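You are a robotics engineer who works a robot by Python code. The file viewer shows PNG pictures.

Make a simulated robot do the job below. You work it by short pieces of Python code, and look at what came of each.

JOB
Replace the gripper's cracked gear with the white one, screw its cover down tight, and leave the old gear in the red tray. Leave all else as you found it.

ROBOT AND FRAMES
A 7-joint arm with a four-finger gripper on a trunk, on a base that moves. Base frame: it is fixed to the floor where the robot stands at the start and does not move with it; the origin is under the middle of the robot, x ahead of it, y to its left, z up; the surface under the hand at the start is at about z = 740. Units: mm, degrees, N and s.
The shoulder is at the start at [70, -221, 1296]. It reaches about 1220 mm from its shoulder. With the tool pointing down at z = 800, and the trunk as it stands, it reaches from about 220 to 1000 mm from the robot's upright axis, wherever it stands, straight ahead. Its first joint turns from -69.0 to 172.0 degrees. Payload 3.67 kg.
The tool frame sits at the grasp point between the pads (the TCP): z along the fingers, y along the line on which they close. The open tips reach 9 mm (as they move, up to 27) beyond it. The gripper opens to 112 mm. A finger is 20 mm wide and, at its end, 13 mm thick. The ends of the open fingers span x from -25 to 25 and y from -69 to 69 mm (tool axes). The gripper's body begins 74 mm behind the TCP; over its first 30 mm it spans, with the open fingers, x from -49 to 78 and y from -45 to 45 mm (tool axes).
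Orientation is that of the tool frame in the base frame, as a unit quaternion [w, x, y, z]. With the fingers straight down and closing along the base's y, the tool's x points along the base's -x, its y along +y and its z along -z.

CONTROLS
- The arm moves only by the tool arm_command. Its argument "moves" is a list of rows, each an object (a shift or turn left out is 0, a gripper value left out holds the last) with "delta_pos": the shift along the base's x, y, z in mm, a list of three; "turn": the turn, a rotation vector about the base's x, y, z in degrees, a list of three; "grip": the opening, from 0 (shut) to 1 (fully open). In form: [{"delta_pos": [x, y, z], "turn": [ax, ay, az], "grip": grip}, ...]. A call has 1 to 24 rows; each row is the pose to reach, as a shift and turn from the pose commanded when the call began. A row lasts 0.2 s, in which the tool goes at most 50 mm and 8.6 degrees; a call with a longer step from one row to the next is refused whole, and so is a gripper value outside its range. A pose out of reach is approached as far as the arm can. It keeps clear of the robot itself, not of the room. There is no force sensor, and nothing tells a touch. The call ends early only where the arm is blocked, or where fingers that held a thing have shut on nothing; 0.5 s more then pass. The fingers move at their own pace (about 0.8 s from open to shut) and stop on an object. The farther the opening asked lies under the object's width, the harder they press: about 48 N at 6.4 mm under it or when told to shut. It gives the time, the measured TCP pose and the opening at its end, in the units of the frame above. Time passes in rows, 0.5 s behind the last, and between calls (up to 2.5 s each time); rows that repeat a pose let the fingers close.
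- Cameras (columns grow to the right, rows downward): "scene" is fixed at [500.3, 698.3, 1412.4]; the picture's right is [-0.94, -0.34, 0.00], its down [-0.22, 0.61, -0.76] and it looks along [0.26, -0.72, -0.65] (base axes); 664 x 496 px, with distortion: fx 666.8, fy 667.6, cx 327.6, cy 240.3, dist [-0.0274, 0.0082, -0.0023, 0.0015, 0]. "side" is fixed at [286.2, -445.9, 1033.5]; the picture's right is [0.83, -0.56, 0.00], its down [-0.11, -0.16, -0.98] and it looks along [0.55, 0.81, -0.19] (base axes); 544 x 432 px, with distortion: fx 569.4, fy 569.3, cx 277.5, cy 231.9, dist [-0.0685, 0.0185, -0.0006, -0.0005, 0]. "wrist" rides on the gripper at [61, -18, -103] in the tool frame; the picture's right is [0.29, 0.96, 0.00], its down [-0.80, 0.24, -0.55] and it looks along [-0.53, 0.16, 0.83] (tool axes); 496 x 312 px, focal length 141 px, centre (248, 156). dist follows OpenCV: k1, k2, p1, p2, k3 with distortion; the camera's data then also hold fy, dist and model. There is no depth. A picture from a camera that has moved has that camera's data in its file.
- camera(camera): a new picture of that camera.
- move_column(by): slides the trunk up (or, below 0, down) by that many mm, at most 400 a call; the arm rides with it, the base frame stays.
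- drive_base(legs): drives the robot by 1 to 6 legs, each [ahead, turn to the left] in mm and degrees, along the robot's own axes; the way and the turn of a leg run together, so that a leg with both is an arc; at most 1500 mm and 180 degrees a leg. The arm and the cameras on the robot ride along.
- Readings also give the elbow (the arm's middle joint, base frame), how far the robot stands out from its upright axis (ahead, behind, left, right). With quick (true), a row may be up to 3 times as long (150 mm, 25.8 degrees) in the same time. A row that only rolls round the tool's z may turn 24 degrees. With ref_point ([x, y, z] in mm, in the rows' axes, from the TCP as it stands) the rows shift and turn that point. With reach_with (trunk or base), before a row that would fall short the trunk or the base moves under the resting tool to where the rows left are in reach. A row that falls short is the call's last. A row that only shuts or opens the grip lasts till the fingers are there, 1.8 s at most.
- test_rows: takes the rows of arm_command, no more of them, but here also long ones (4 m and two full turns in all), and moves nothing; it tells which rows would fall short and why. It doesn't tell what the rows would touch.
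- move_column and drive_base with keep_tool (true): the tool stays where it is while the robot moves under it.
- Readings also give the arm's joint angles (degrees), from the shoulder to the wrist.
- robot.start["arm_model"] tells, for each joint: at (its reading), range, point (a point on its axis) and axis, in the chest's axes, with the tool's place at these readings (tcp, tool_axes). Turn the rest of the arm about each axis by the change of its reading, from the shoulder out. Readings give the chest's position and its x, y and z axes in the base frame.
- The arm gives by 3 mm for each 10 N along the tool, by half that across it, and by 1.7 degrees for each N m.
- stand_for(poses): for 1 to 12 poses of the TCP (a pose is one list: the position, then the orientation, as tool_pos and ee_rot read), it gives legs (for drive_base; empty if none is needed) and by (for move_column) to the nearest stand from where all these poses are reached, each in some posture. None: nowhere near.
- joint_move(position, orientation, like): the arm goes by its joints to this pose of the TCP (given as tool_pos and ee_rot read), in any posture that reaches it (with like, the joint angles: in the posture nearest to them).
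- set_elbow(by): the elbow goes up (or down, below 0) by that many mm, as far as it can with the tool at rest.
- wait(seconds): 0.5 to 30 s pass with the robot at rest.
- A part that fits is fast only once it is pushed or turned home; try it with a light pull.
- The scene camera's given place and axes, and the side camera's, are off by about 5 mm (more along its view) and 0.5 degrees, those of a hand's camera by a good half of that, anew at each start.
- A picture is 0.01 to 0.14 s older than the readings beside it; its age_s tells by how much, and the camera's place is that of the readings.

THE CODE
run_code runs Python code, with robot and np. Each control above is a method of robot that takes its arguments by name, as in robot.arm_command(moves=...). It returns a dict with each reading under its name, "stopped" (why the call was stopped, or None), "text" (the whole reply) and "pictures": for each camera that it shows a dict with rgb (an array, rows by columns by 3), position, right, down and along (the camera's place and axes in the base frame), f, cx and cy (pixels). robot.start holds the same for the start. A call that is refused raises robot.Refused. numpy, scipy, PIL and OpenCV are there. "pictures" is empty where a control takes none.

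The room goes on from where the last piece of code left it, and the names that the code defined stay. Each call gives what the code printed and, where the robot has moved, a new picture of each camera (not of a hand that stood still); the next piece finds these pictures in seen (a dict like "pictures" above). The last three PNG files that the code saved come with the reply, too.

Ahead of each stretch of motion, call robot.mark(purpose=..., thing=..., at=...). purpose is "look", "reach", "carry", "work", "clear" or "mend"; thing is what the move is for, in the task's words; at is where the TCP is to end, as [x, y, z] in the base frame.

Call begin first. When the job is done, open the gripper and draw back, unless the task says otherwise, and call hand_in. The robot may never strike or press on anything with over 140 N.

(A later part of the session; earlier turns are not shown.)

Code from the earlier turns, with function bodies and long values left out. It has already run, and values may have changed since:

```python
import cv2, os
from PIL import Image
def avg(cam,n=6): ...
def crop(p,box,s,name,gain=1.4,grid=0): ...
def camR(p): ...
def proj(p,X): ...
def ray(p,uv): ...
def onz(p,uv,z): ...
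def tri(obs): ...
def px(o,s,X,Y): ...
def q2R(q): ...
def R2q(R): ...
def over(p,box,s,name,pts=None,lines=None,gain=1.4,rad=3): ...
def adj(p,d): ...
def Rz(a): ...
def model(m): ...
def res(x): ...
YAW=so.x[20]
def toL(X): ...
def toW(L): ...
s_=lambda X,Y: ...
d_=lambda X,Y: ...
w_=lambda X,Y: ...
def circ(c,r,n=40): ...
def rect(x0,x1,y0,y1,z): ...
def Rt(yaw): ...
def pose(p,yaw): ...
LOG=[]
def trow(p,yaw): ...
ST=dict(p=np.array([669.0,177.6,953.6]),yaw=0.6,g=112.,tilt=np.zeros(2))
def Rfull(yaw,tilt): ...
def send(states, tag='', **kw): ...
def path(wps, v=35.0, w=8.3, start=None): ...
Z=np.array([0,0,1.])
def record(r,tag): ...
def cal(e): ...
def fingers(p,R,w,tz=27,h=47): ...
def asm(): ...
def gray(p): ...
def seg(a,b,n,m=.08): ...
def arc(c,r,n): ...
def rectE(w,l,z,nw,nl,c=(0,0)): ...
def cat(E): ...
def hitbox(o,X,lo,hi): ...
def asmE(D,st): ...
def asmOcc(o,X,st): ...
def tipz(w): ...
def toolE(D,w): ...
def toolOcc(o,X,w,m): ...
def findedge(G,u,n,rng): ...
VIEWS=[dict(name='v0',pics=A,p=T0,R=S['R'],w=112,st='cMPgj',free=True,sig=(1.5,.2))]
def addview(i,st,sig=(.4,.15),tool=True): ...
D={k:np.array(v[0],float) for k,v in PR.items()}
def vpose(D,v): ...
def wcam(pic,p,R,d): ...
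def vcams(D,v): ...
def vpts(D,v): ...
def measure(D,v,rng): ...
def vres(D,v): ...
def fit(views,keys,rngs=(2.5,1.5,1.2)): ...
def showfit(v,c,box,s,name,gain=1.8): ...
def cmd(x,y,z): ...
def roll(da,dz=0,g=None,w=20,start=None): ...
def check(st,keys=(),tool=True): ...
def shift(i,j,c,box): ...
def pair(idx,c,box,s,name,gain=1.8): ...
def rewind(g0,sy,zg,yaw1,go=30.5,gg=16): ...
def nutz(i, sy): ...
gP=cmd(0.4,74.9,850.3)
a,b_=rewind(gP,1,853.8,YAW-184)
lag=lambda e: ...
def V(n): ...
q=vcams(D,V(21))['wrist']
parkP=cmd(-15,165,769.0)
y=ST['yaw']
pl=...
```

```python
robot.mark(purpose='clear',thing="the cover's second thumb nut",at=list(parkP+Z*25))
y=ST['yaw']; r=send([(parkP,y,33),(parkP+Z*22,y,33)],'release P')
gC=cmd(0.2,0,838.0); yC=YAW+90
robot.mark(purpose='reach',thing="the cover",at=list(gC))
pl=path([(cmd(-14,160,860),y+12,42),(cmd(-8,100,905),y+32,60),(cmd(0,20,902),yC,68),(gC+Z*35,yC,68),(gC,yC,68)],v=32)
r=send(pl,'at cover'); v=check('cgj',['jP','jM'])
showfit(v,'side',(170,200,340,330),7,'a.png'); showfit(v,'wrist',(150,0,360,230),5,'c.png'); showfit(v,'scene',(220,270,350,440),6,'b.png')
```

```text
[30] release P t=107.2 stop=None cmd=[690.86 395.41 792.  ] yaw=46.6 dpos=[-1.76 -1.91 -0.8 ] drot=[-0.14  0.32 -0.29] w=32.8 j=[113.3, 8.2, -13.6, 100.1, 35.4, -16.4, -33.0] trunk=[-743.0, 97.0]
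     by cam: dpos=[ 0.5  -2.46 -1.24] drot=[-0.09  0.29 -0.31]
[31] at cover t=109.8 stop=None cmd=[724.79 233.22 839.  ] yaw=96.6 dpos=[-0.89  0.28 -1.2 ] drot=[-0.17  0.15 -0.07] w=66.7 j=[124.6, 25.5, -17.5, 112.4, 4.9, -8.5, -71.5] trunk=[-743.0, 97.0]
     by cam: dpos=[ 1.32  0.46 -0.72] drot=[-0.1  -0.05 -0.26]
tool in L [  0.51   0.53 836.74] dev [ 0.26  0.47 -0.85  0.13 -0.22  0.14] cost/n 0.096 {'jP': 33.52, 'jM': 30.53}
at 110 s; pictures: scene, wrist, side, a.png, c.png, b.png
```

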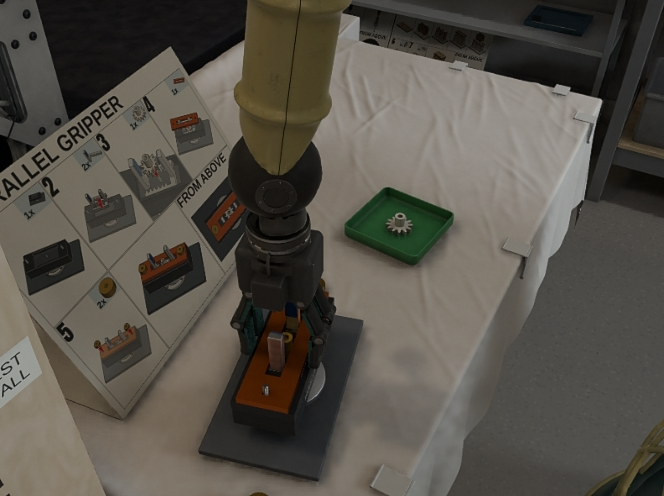

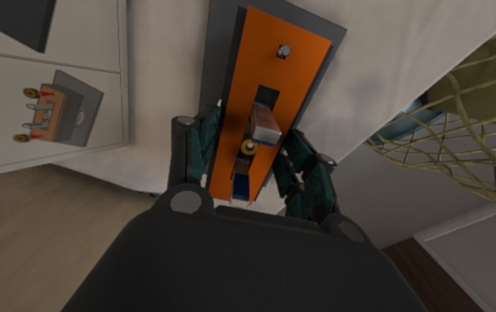

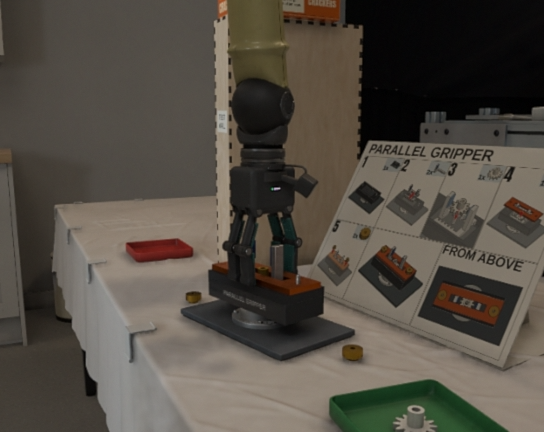

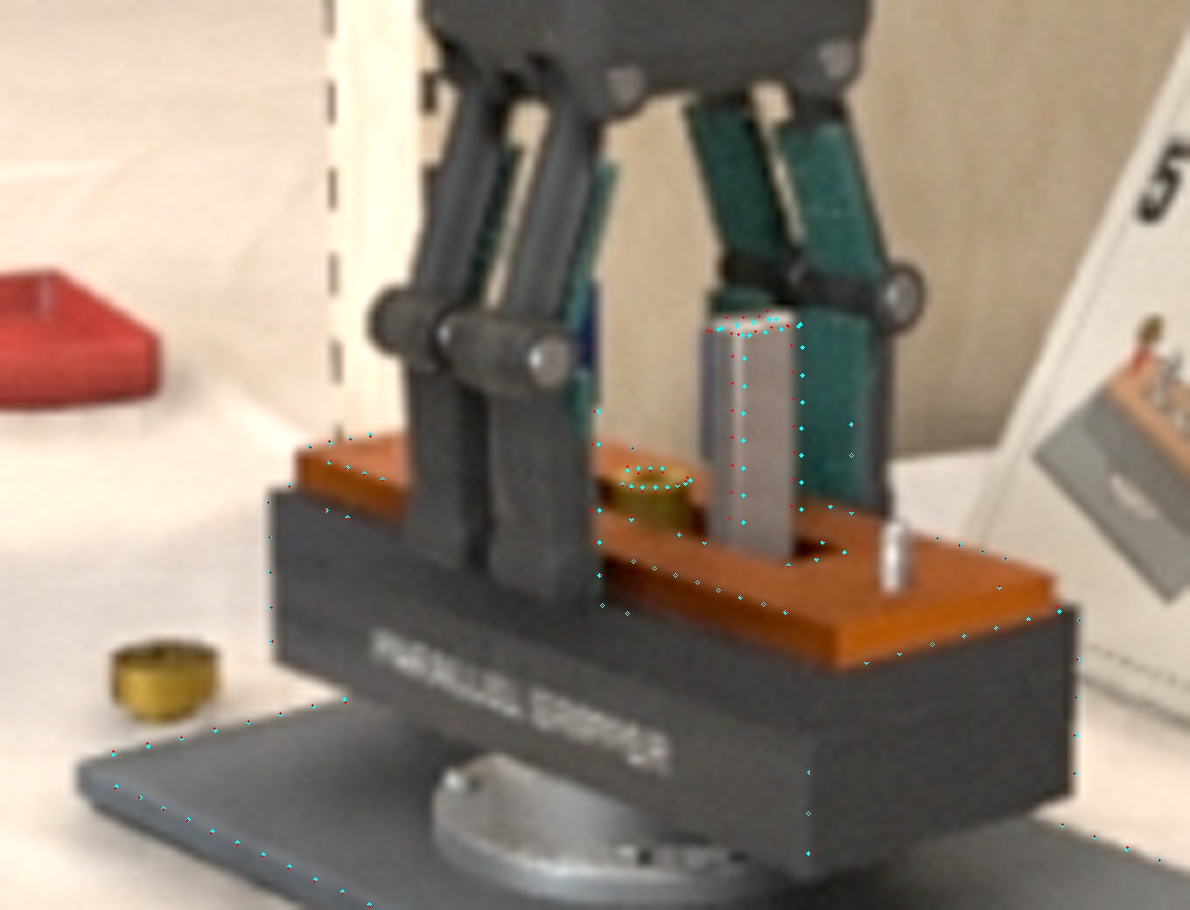

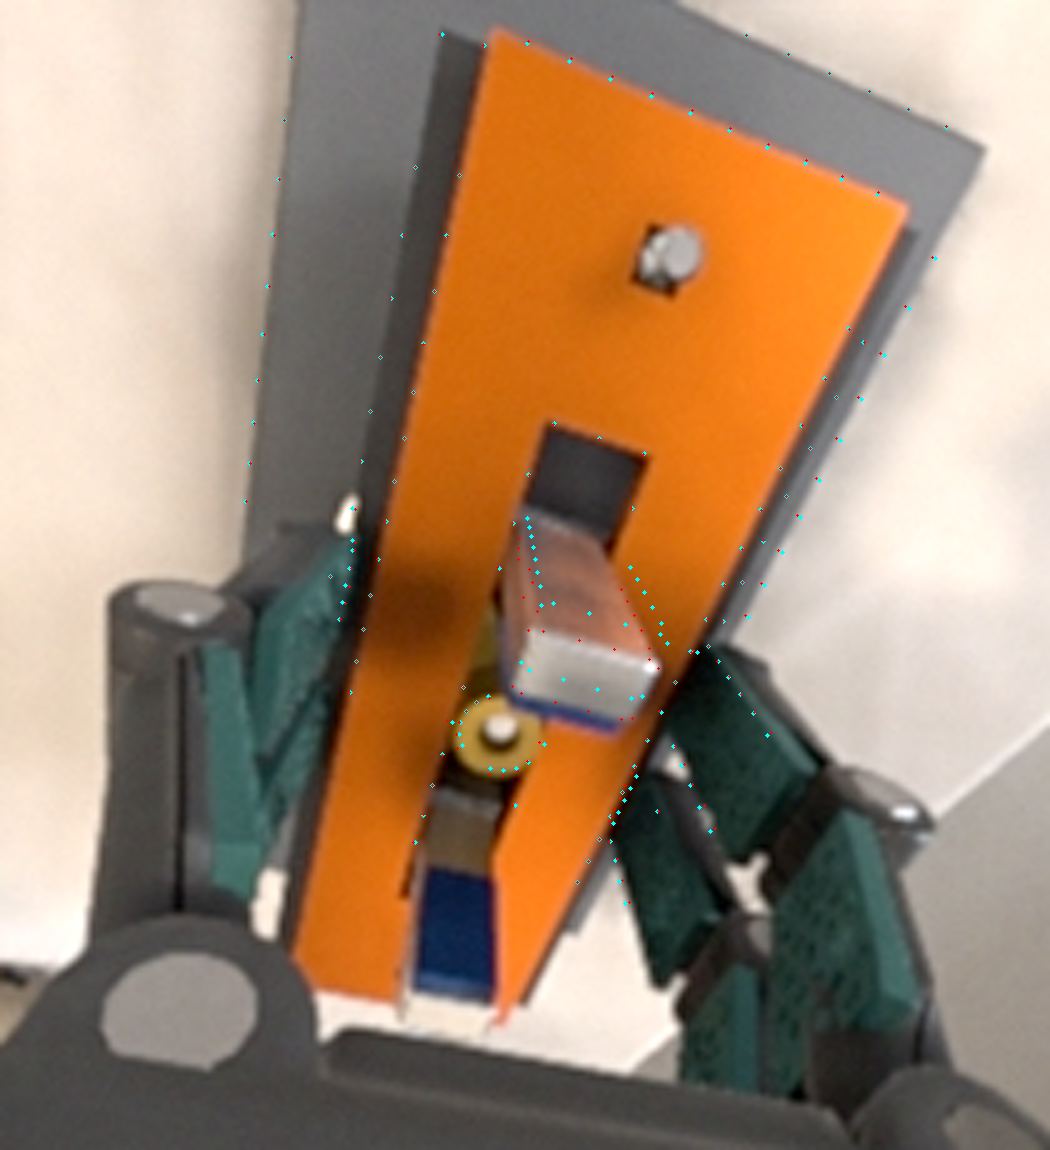

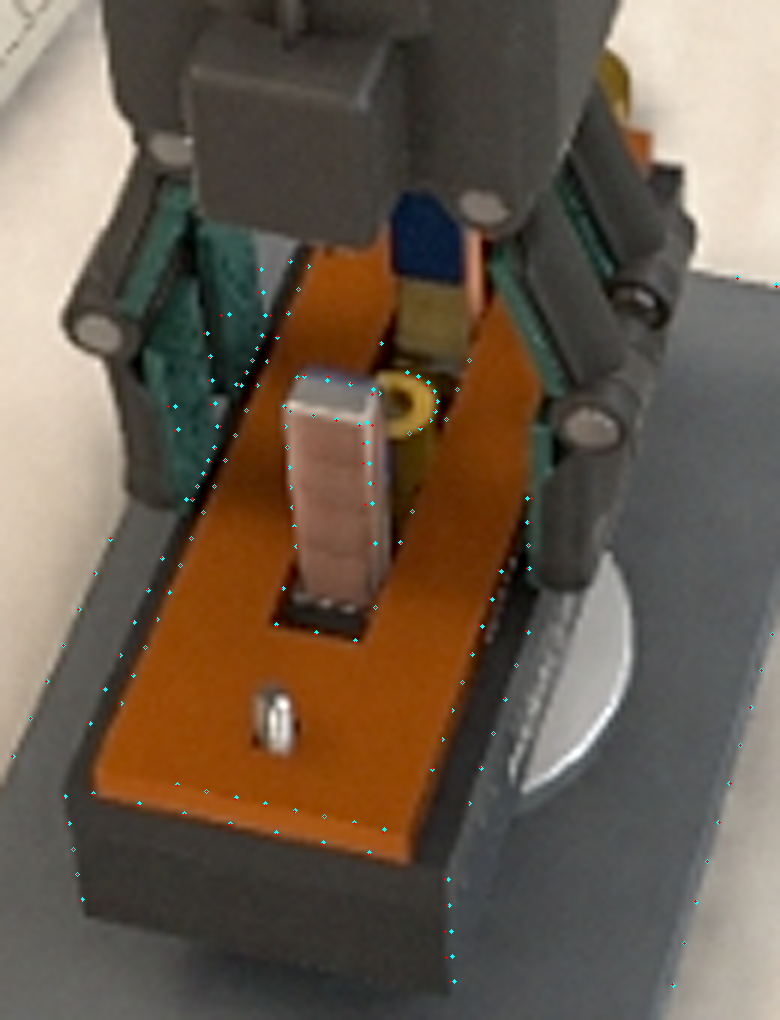

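```python
r=send([(gC,yC,50)],'grasp cover'); v=check('cgj'); iCov=len(LOG)-1
parkC=cmd(-130,-55,838-72.3)
robot.mark(purpose='carry',thing="the cover",at=list(parkC))
r=send([(gC+Z*z,yC,50) for z in(3,8,15,23,32,42,52,62,68)],'lift cover'); v=check('gj',['jP','jM'])
pair([-1],'side',(170,170,340,330),7,'a.png'); pair([-2,-1],'wrist',(170,0,350,220),3.5,'c.png'); pair([-1],'scene',(210,250,350,440),6,'b.png')
```

```text
[32] grasp cover t=111.1 stop=None cmd=[724.79 233.22 839.  ] yaw=96.6 dpos=[-1.69  1.88  2.2 ] drot=[-0.09  0.08 -0.07] w=58.2 j=[124.8, 25.6, -17.6, 112.7, 4.9, -8.3, -71.5] trunk=[-743.0, 97.0]
     by cam: dpos=[0.47 1.7  1.12] drot=[ 0.06 -0.08 -0.15]
tool in L [  0.05   1.26 838.02] dev [-0.29  1.14  0.42  0.02  0.03  0.06] cost/n 0.103 {}
[33] lift cover t=113.4 stop=None cmd=[724.79 233.22 907.  ] yaw=96.6 dpos=[-0.69  0.58  1.3 ] drot=[-0.09  0.24 -0.07] w=58.2 j=[132.4, 22.6, -21.2, 115.8, 6.4, -13.0, -72.7] trunk=[-743.0, 97.0]
     by cam: dpos=[1.12 1.57 0.34] drot=[ 0.03  0.02 -0.19]
tool in L [  0.56   0.56 905.58] dev [ 0.25  0.44 -0.02  0.03 -0.15  0.14] cost/n 0.084 {'jP': 33.02, 'jM': 30.29}
at 113 s; pictures: scene, wrist, side, a.png, c.png, b.png
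```

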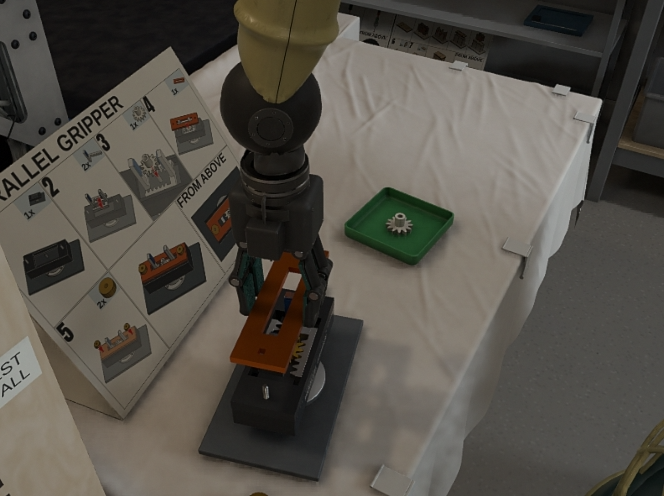

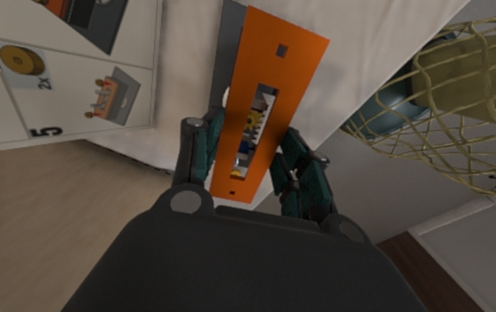

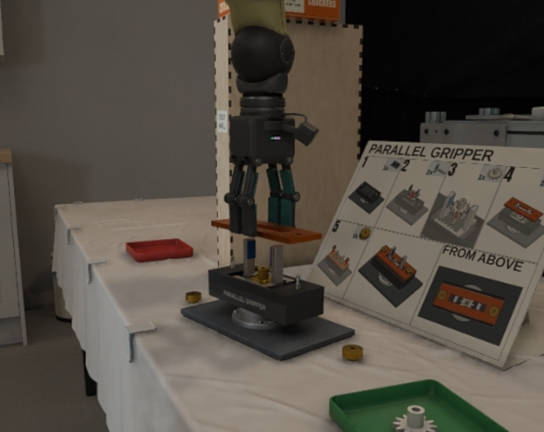

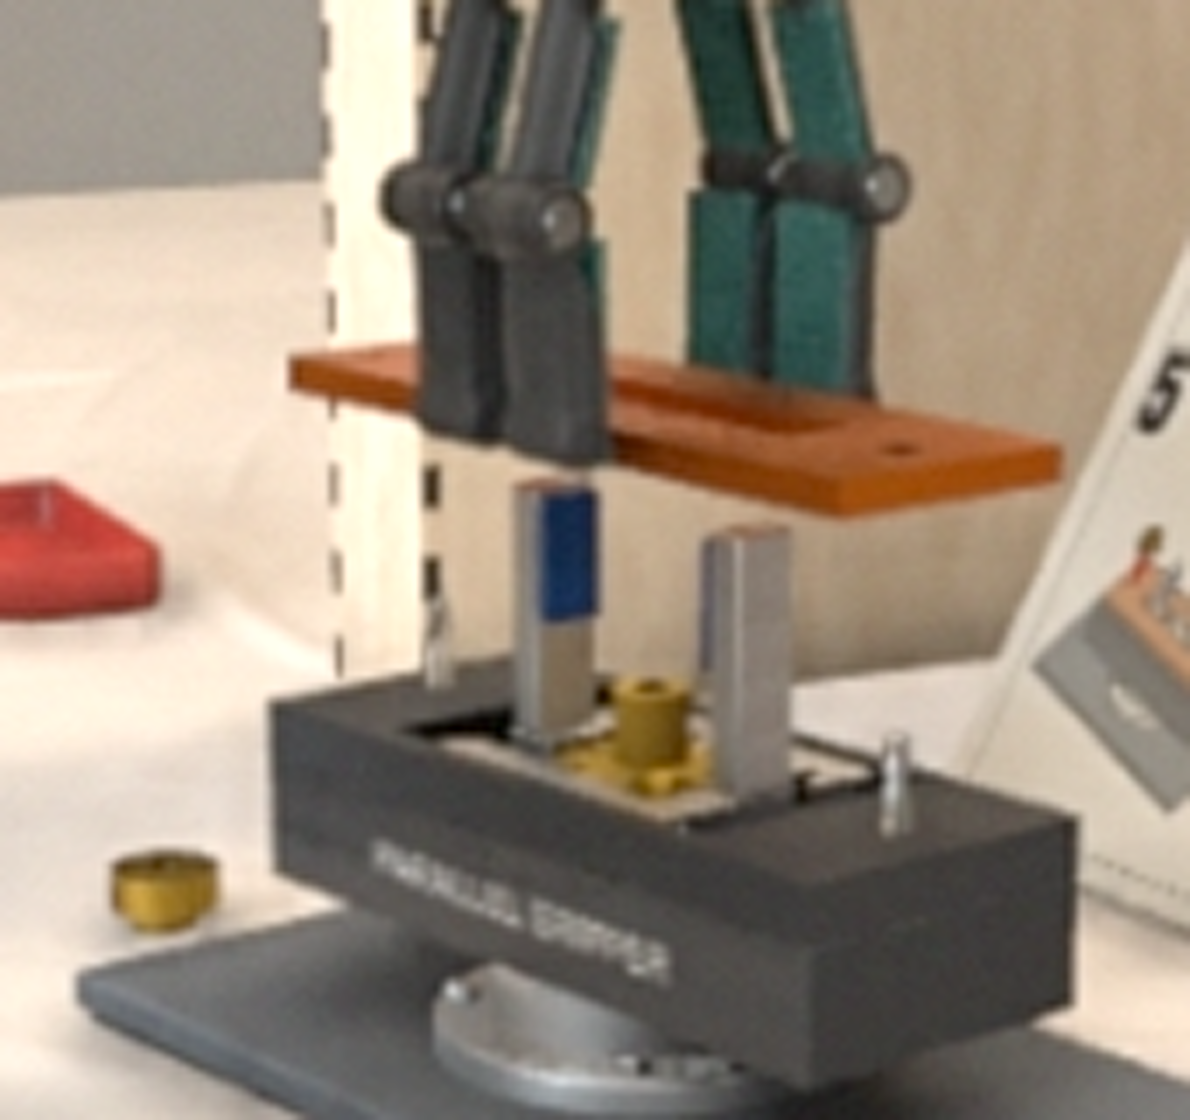

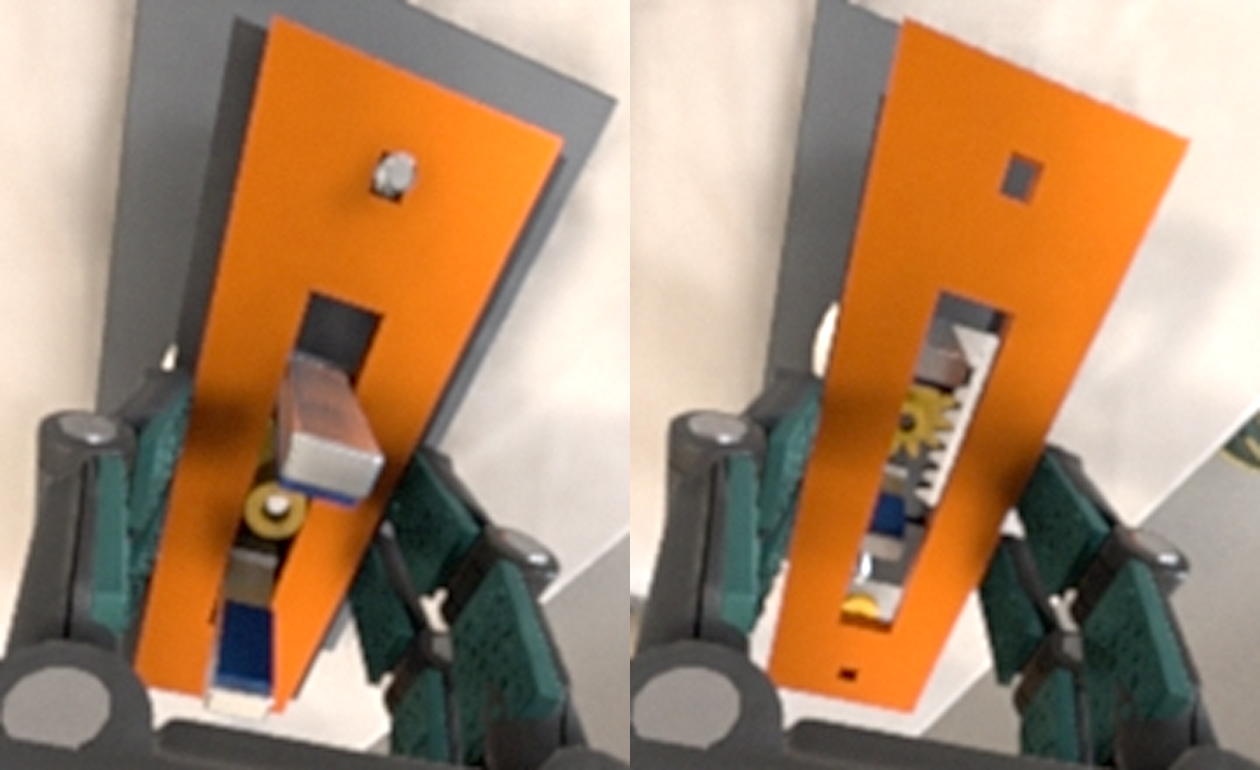

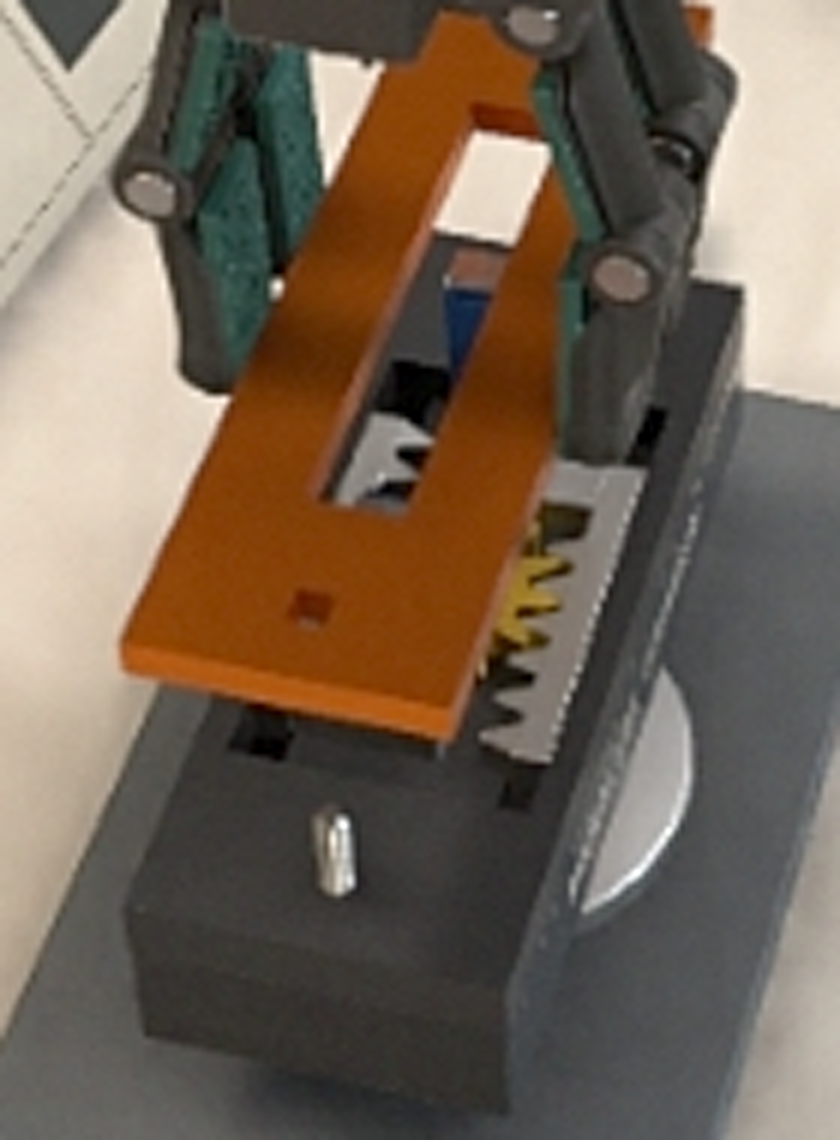

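```python
pl=path([(cmd(-60,-25,908),yC,50),(cmd(-118,-50,875),yC,50),(parkC+Z*50,yC,50),(parkC+Z*6,yC,50)],v=30)+[(parkC,yC,50)]
r=send(pl,'park cover'); v=check('gj',['jP','jM'])
pair([-1],'side',(150,230,350,400),6,'a.png'); pair([33,-1],'wrist',(170,0,350,220),3.5,'c.png'); pair([-1],'scene',(230,280,340,410),9,'b.png')
```

```text
[34] park cover t=115.9 stop=None cmd=[601.72 163.72 766.7 ] yaw=96.6 dpos=[-1.72  0.78 -0.9 ] drot=[-0.09  0.24 -0.07] w=58.2 j=[116.7, 29.6, -12.6, 124.9, 5.8, 11.9, -73.6] trunk=[-743.0, 97.0]
     by cam: dpos=[ 0.64 -0.99 -1.29] drot=[-0.03  0.09 -0.07]
tool in L [-130.25  -54.67  764.94] dev [-0.22  0.25 -0.51  0.05  0.13 -0.06] cost/n 0.076 {'jP': 33.37, 'jM': 34.8}
at 116 s; pictures: scene, wrist, side, a.png, c.png, b.png
```

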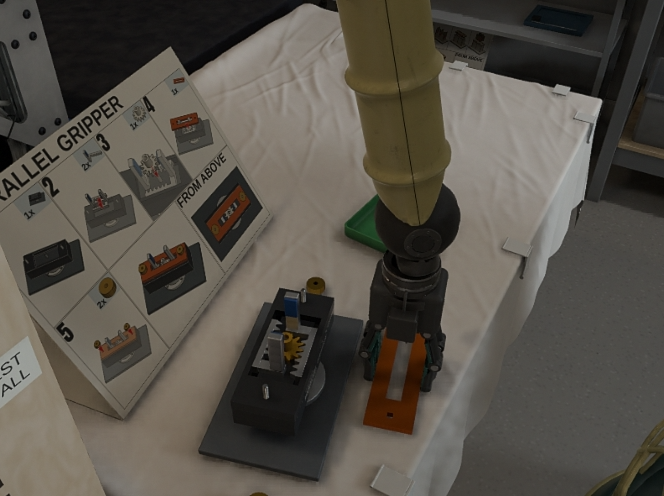

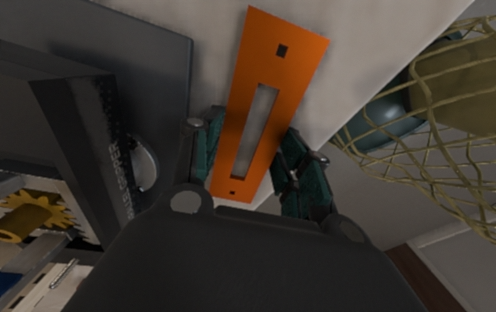

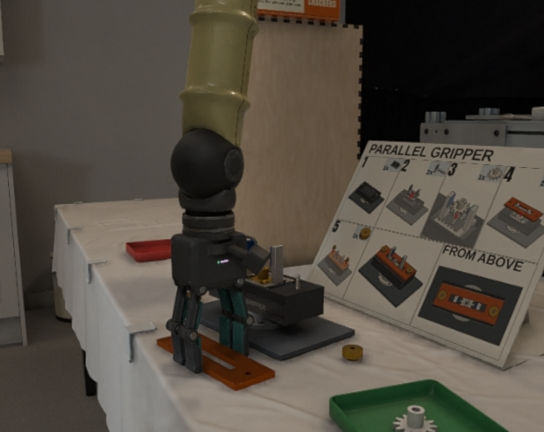

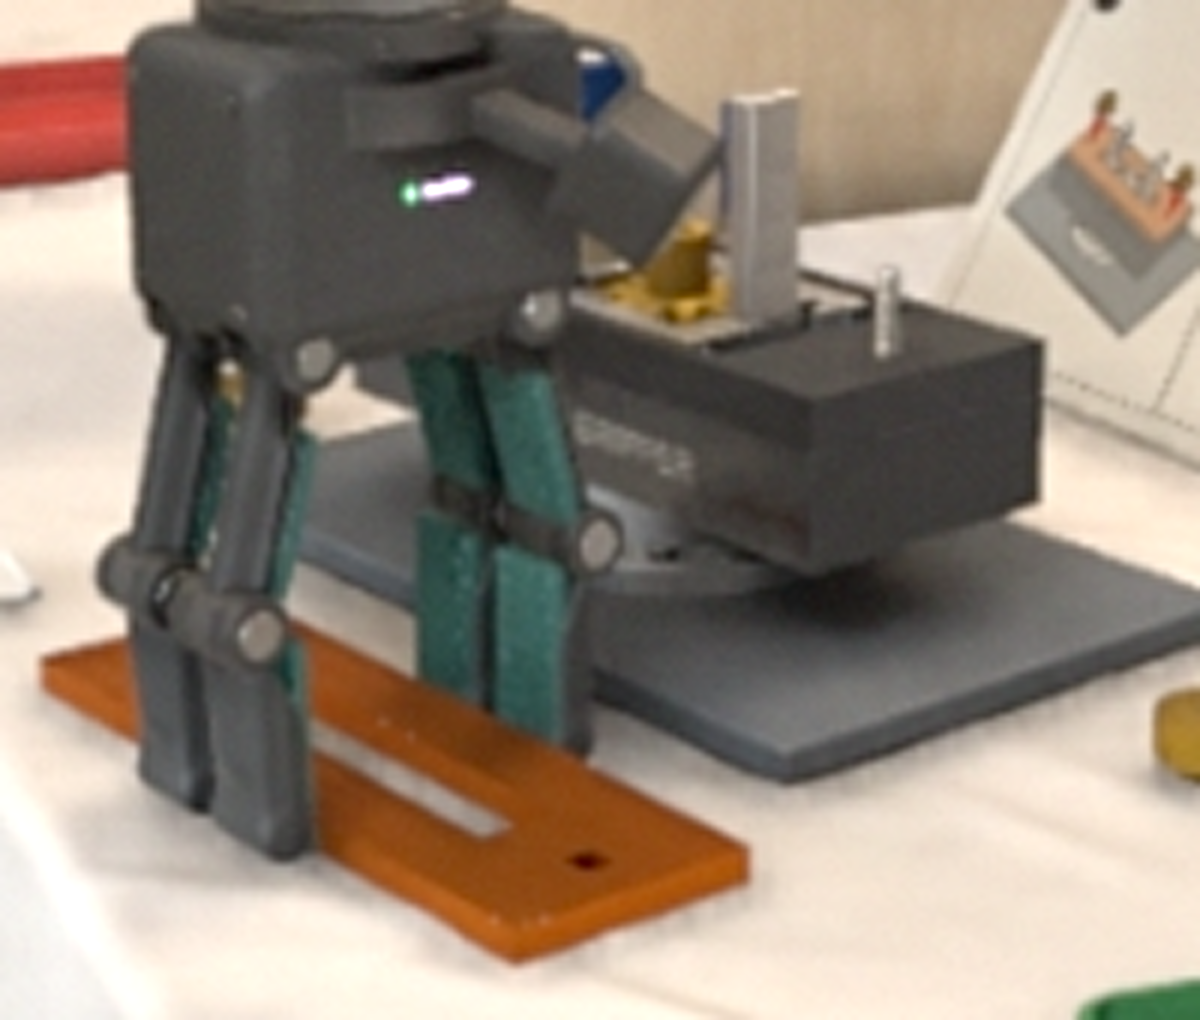

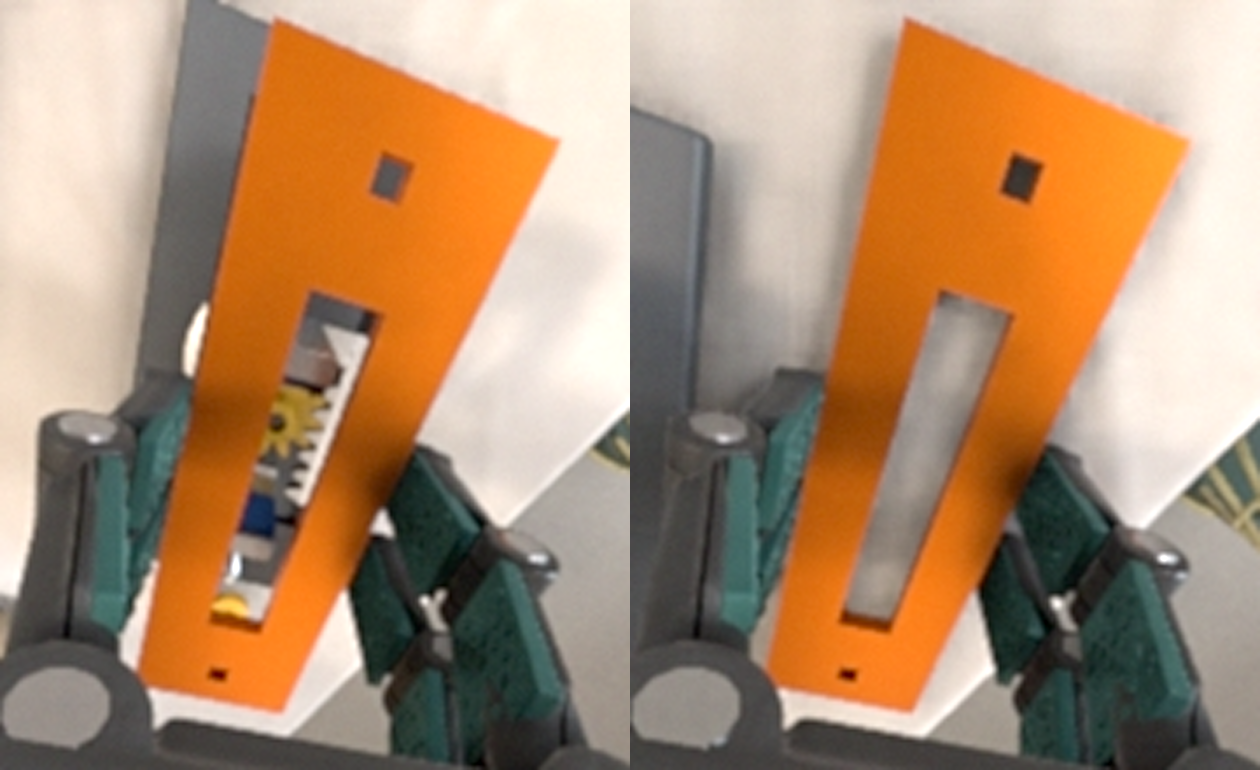

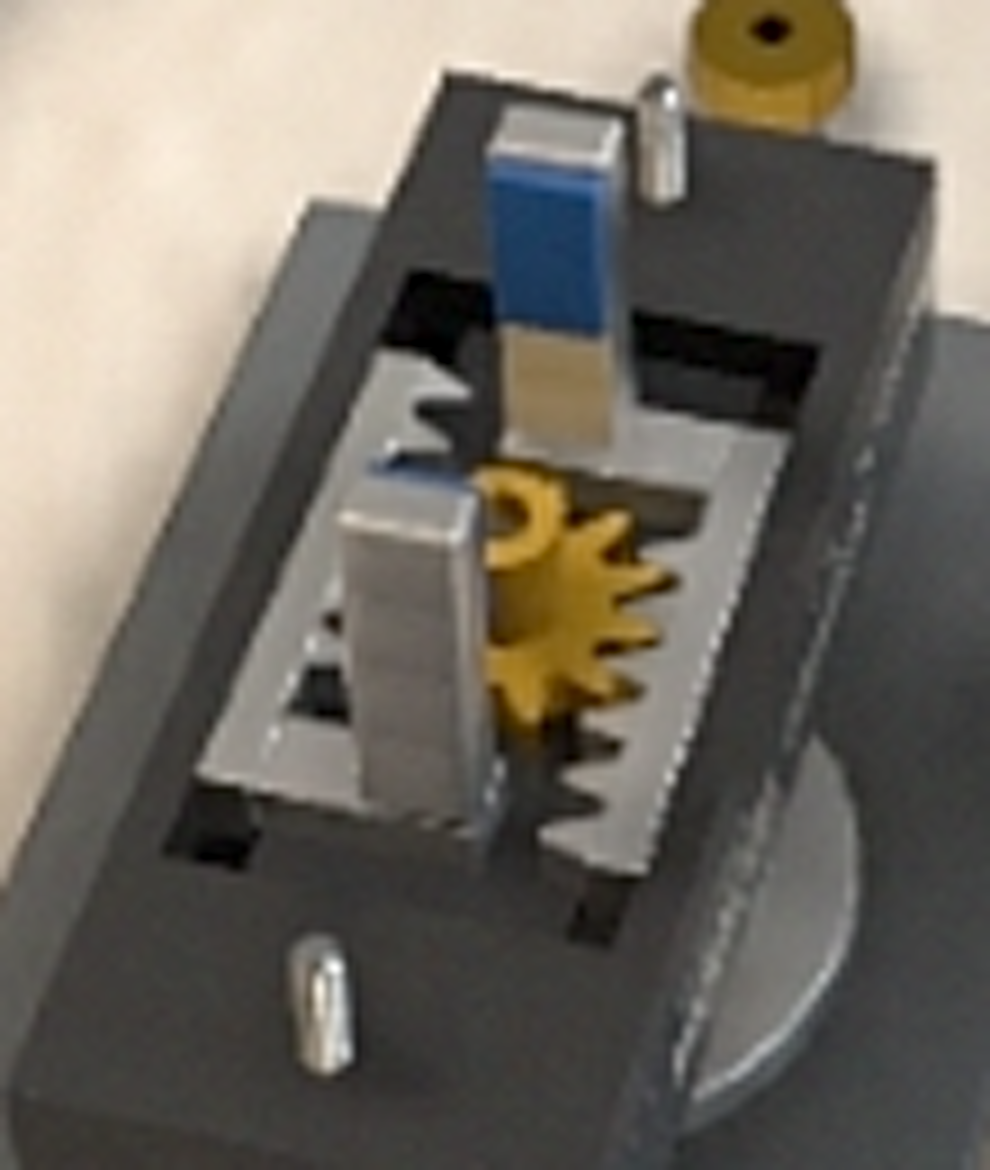

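```python
robot.mark(purpose='clear',thing="the cover",at=list(parkC+Z*25))
r=send([(parkC,yC,68),(parkC+Z*22,yC,68)],'release cover')
robot.mark(purpose='reach',thing="the cracked gear",at=list(cmd(0,0,840)))
pl=path([(cmd(-118,-48,860),yC,52),(cmd(-70,-22,900),yC,34),(cmd(-16,0,902),yC,24)],v=32)
r=send(pl,'over gear'); v=check('g'); iOver=len(LOG)-1
def ortho(q,z,xr,yr,s,gain=1.8,L=True):
    # top view of the plane z: columns = local y, rows = local x (downwards +x)
    xs=np.arange(xr[0],xr[1],1/s); ys=np.arange(yr[0],yr[1],1/s); Xg,Yg=np.meshgrid(xs,ys,indexing='ij')
    Pw=np.c_[Xg.ravel(),Yg.ravel(),np.full(Xg.size,z)]; u=proj(q,toW(Pw) if L else Pw).reshape(*Xg.shape,2).astype(np.float32)
    c=cv2.remap(np.asarray(q['rgb'],np.float32),u[...,0],u[...,1],cv2.INTER_CUBIC)
    return np.clip(255*(np.clip(c,0,None)/255.*gain)**0.8,0,255).astype(np.uint8)
def gridded(im,xr,yr,s,st=10):
    im=im.copy()
    for x in range(int(np.ceil(xr[0]/st))*st,int(xr[1]),st):
        for y in range(int(np.ceil(yr[0]/st))*st,int(yr[1]),st): cv2.drawMarker(im,(int(round((y-yr[0])*s)),int(round((x-xr[0])*s))),(255,0,0),cv2.MARKER_CROSS,7,1)
    return im
Q=vcams(D,v)
Image.fromarray(gridded(ortho(Q['wrist'],810,(-40,40),(-55,55),10),(-40,40),(-55,55),10)).save('a.png')
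Image.fromarray(gridded(ortho(vcams(D,V(34))['scene'],810,(-40,40),(-55,55),10),(-40,40),(-55,55),10)).save('b.png')
showfit(v,'wrist',(190,60,310,200),7,'c.png')
```

```text
[35] release cover t=117.0 stop=None cmd=[601.72 163.72 788.7 ] yaw=96.6 dpos=[-1.12 -2.32 -1.3 ] drot=[-0.01  0.16 -0.07] w=67.3 j=[119.6, 29.1, -14.2, 126.6, 5.5, 11.0, -73.4] trunk=[-743.0, 97.0]
     by cam: dpos=[ 0.   -2.88 -2.2 ] drot=[-0.04  0.09 -0.13]
[36] over gear t=119.0 stop=None cmd=[708.7  231.37 903.  ] yaw=96.6 dpos=[-1.    0.93 -1.  ] drot=[0.31 0.34 0.09] w=25.6 j=[132.3, 23.0, -20.3, 117.5, 4.6, -11.0, -70.7] trunk=[-743.0, 97.0]
     by cam: dpos=[0.94 0.91 0.  ] drot=[ 0.19  0.24 -0.2 ]
tool in L [-15.75   1.08 901.16] dev [ 0.08  0.95 -0.45  0.08 -0.21  0.04] cost/n 0.082 {}
at 119 s; pictures: scene, wrist, side, a.png, b.png, c.png
```

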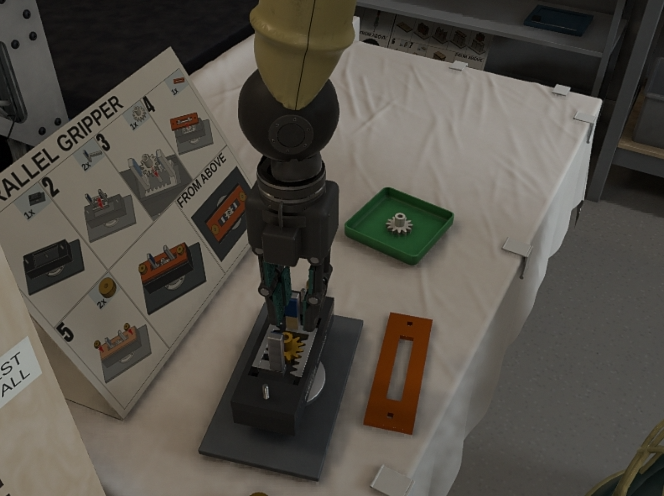

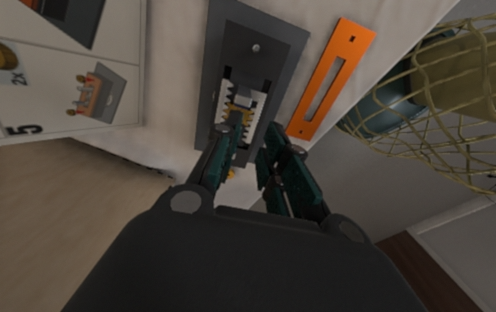

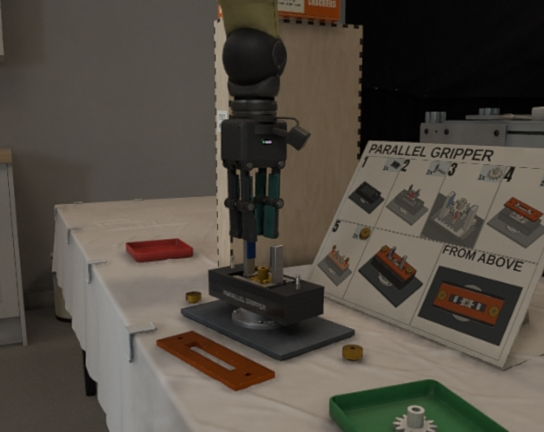

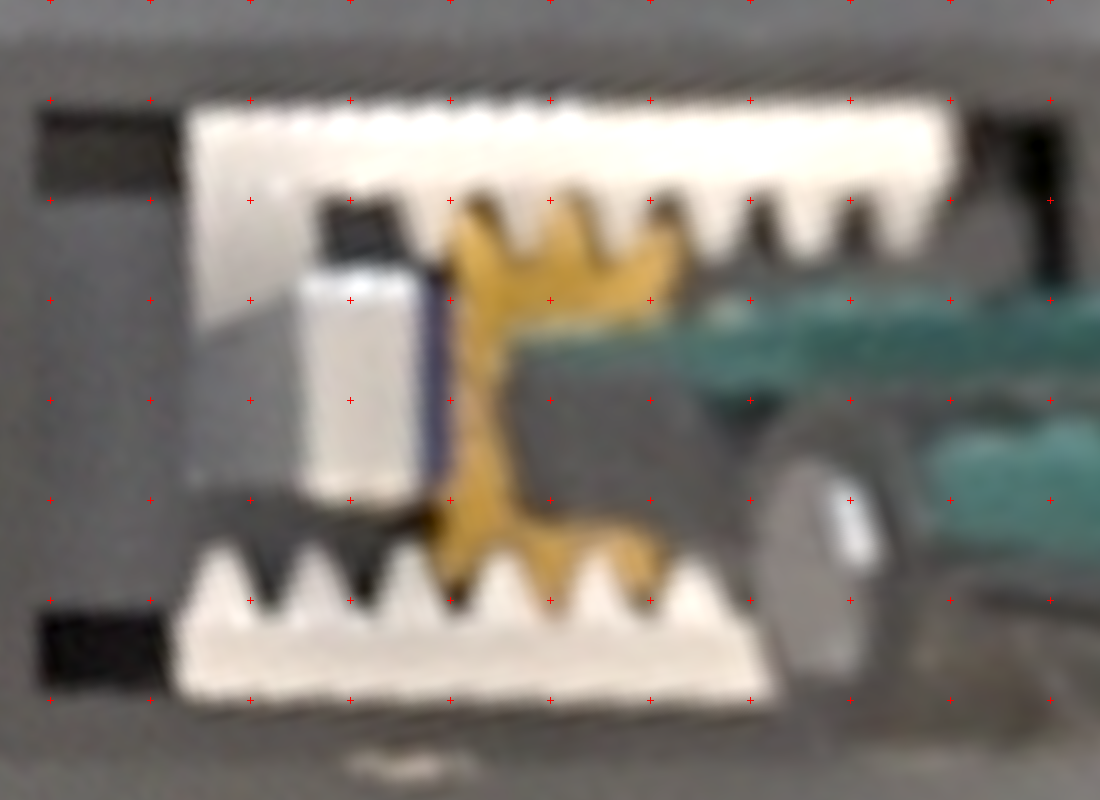

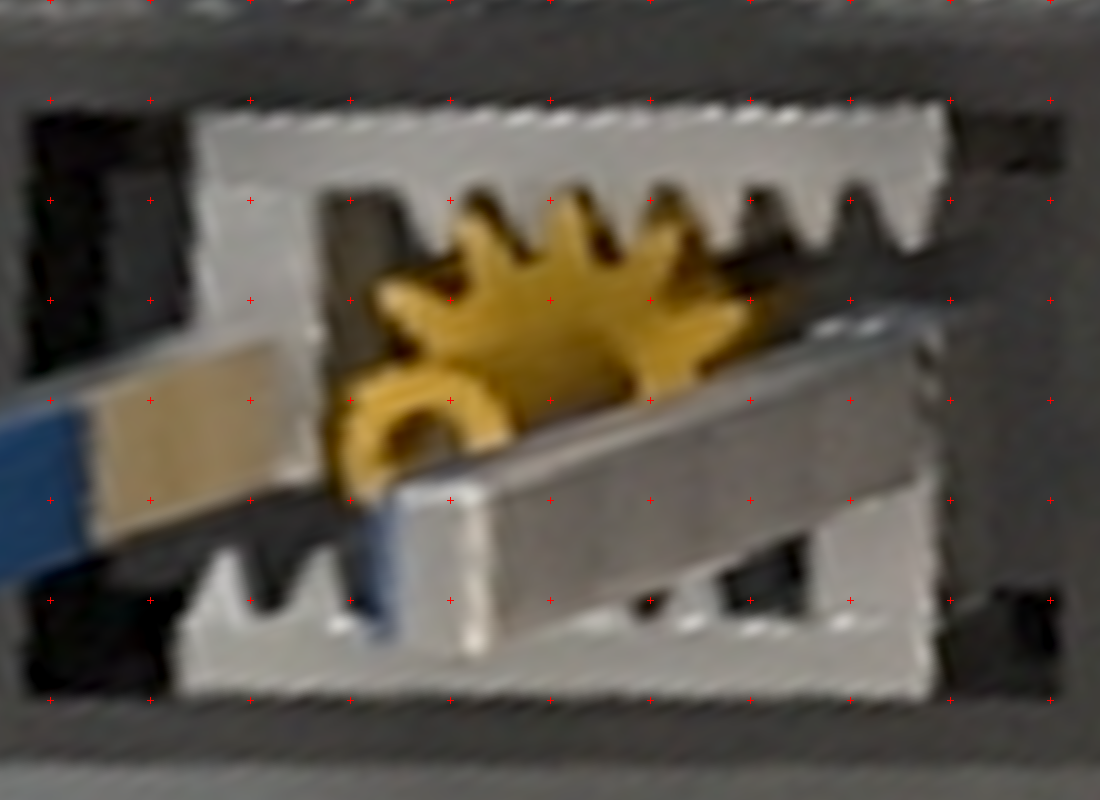

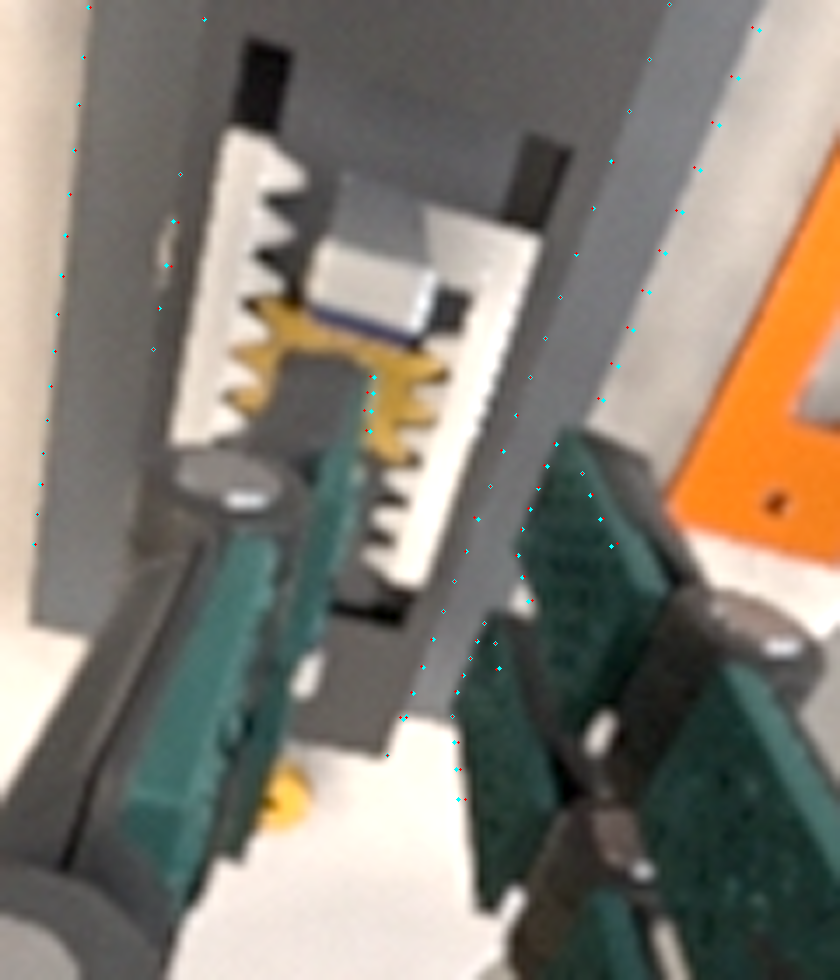

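```python
gG=cmd(-0.3,-0.2,840)
pl=path([(cmd(-1,-0.2,897),yC,23),(gG+Z*40,yC,23),(gG,yC,23)],v=18)
r=send(pl,'at gear'); v=check('g'); Q=vcams(D,v)
showfit(v,'wrist',(190,70,320,210),7,'c.png'); showfit(v,'side',(215,200,315,300),9,'a.png'); showfit(v,'scene',(240,270,340,390),8,'b.png')
```

```text
[37] at gear t=120.6 stop=None cmd=[724.32 232.96 841.  ] yaw=96.6 dpos=[-0.02  0.14 -0.  ] drot=[-0.09  0.08 -0.07] w=22.6 j=[124.7, 25.5, -17.7, 112.5, 6.1, -8.6, -72.7] trunk=[-743.0, 97.0]
     by cam: dpos=[ 1.51  0.6  -0.64] drot=[-0.06  0.03 -0.02]
tool in L [  0.05   0.59 840.13] dev [ 0.26  0.73  0.54  0.15  0.06 -0.04] cost/n 0.048 {}
at 121 s; pictures: scene, wrist, side, c.png, a.png, b.png
```

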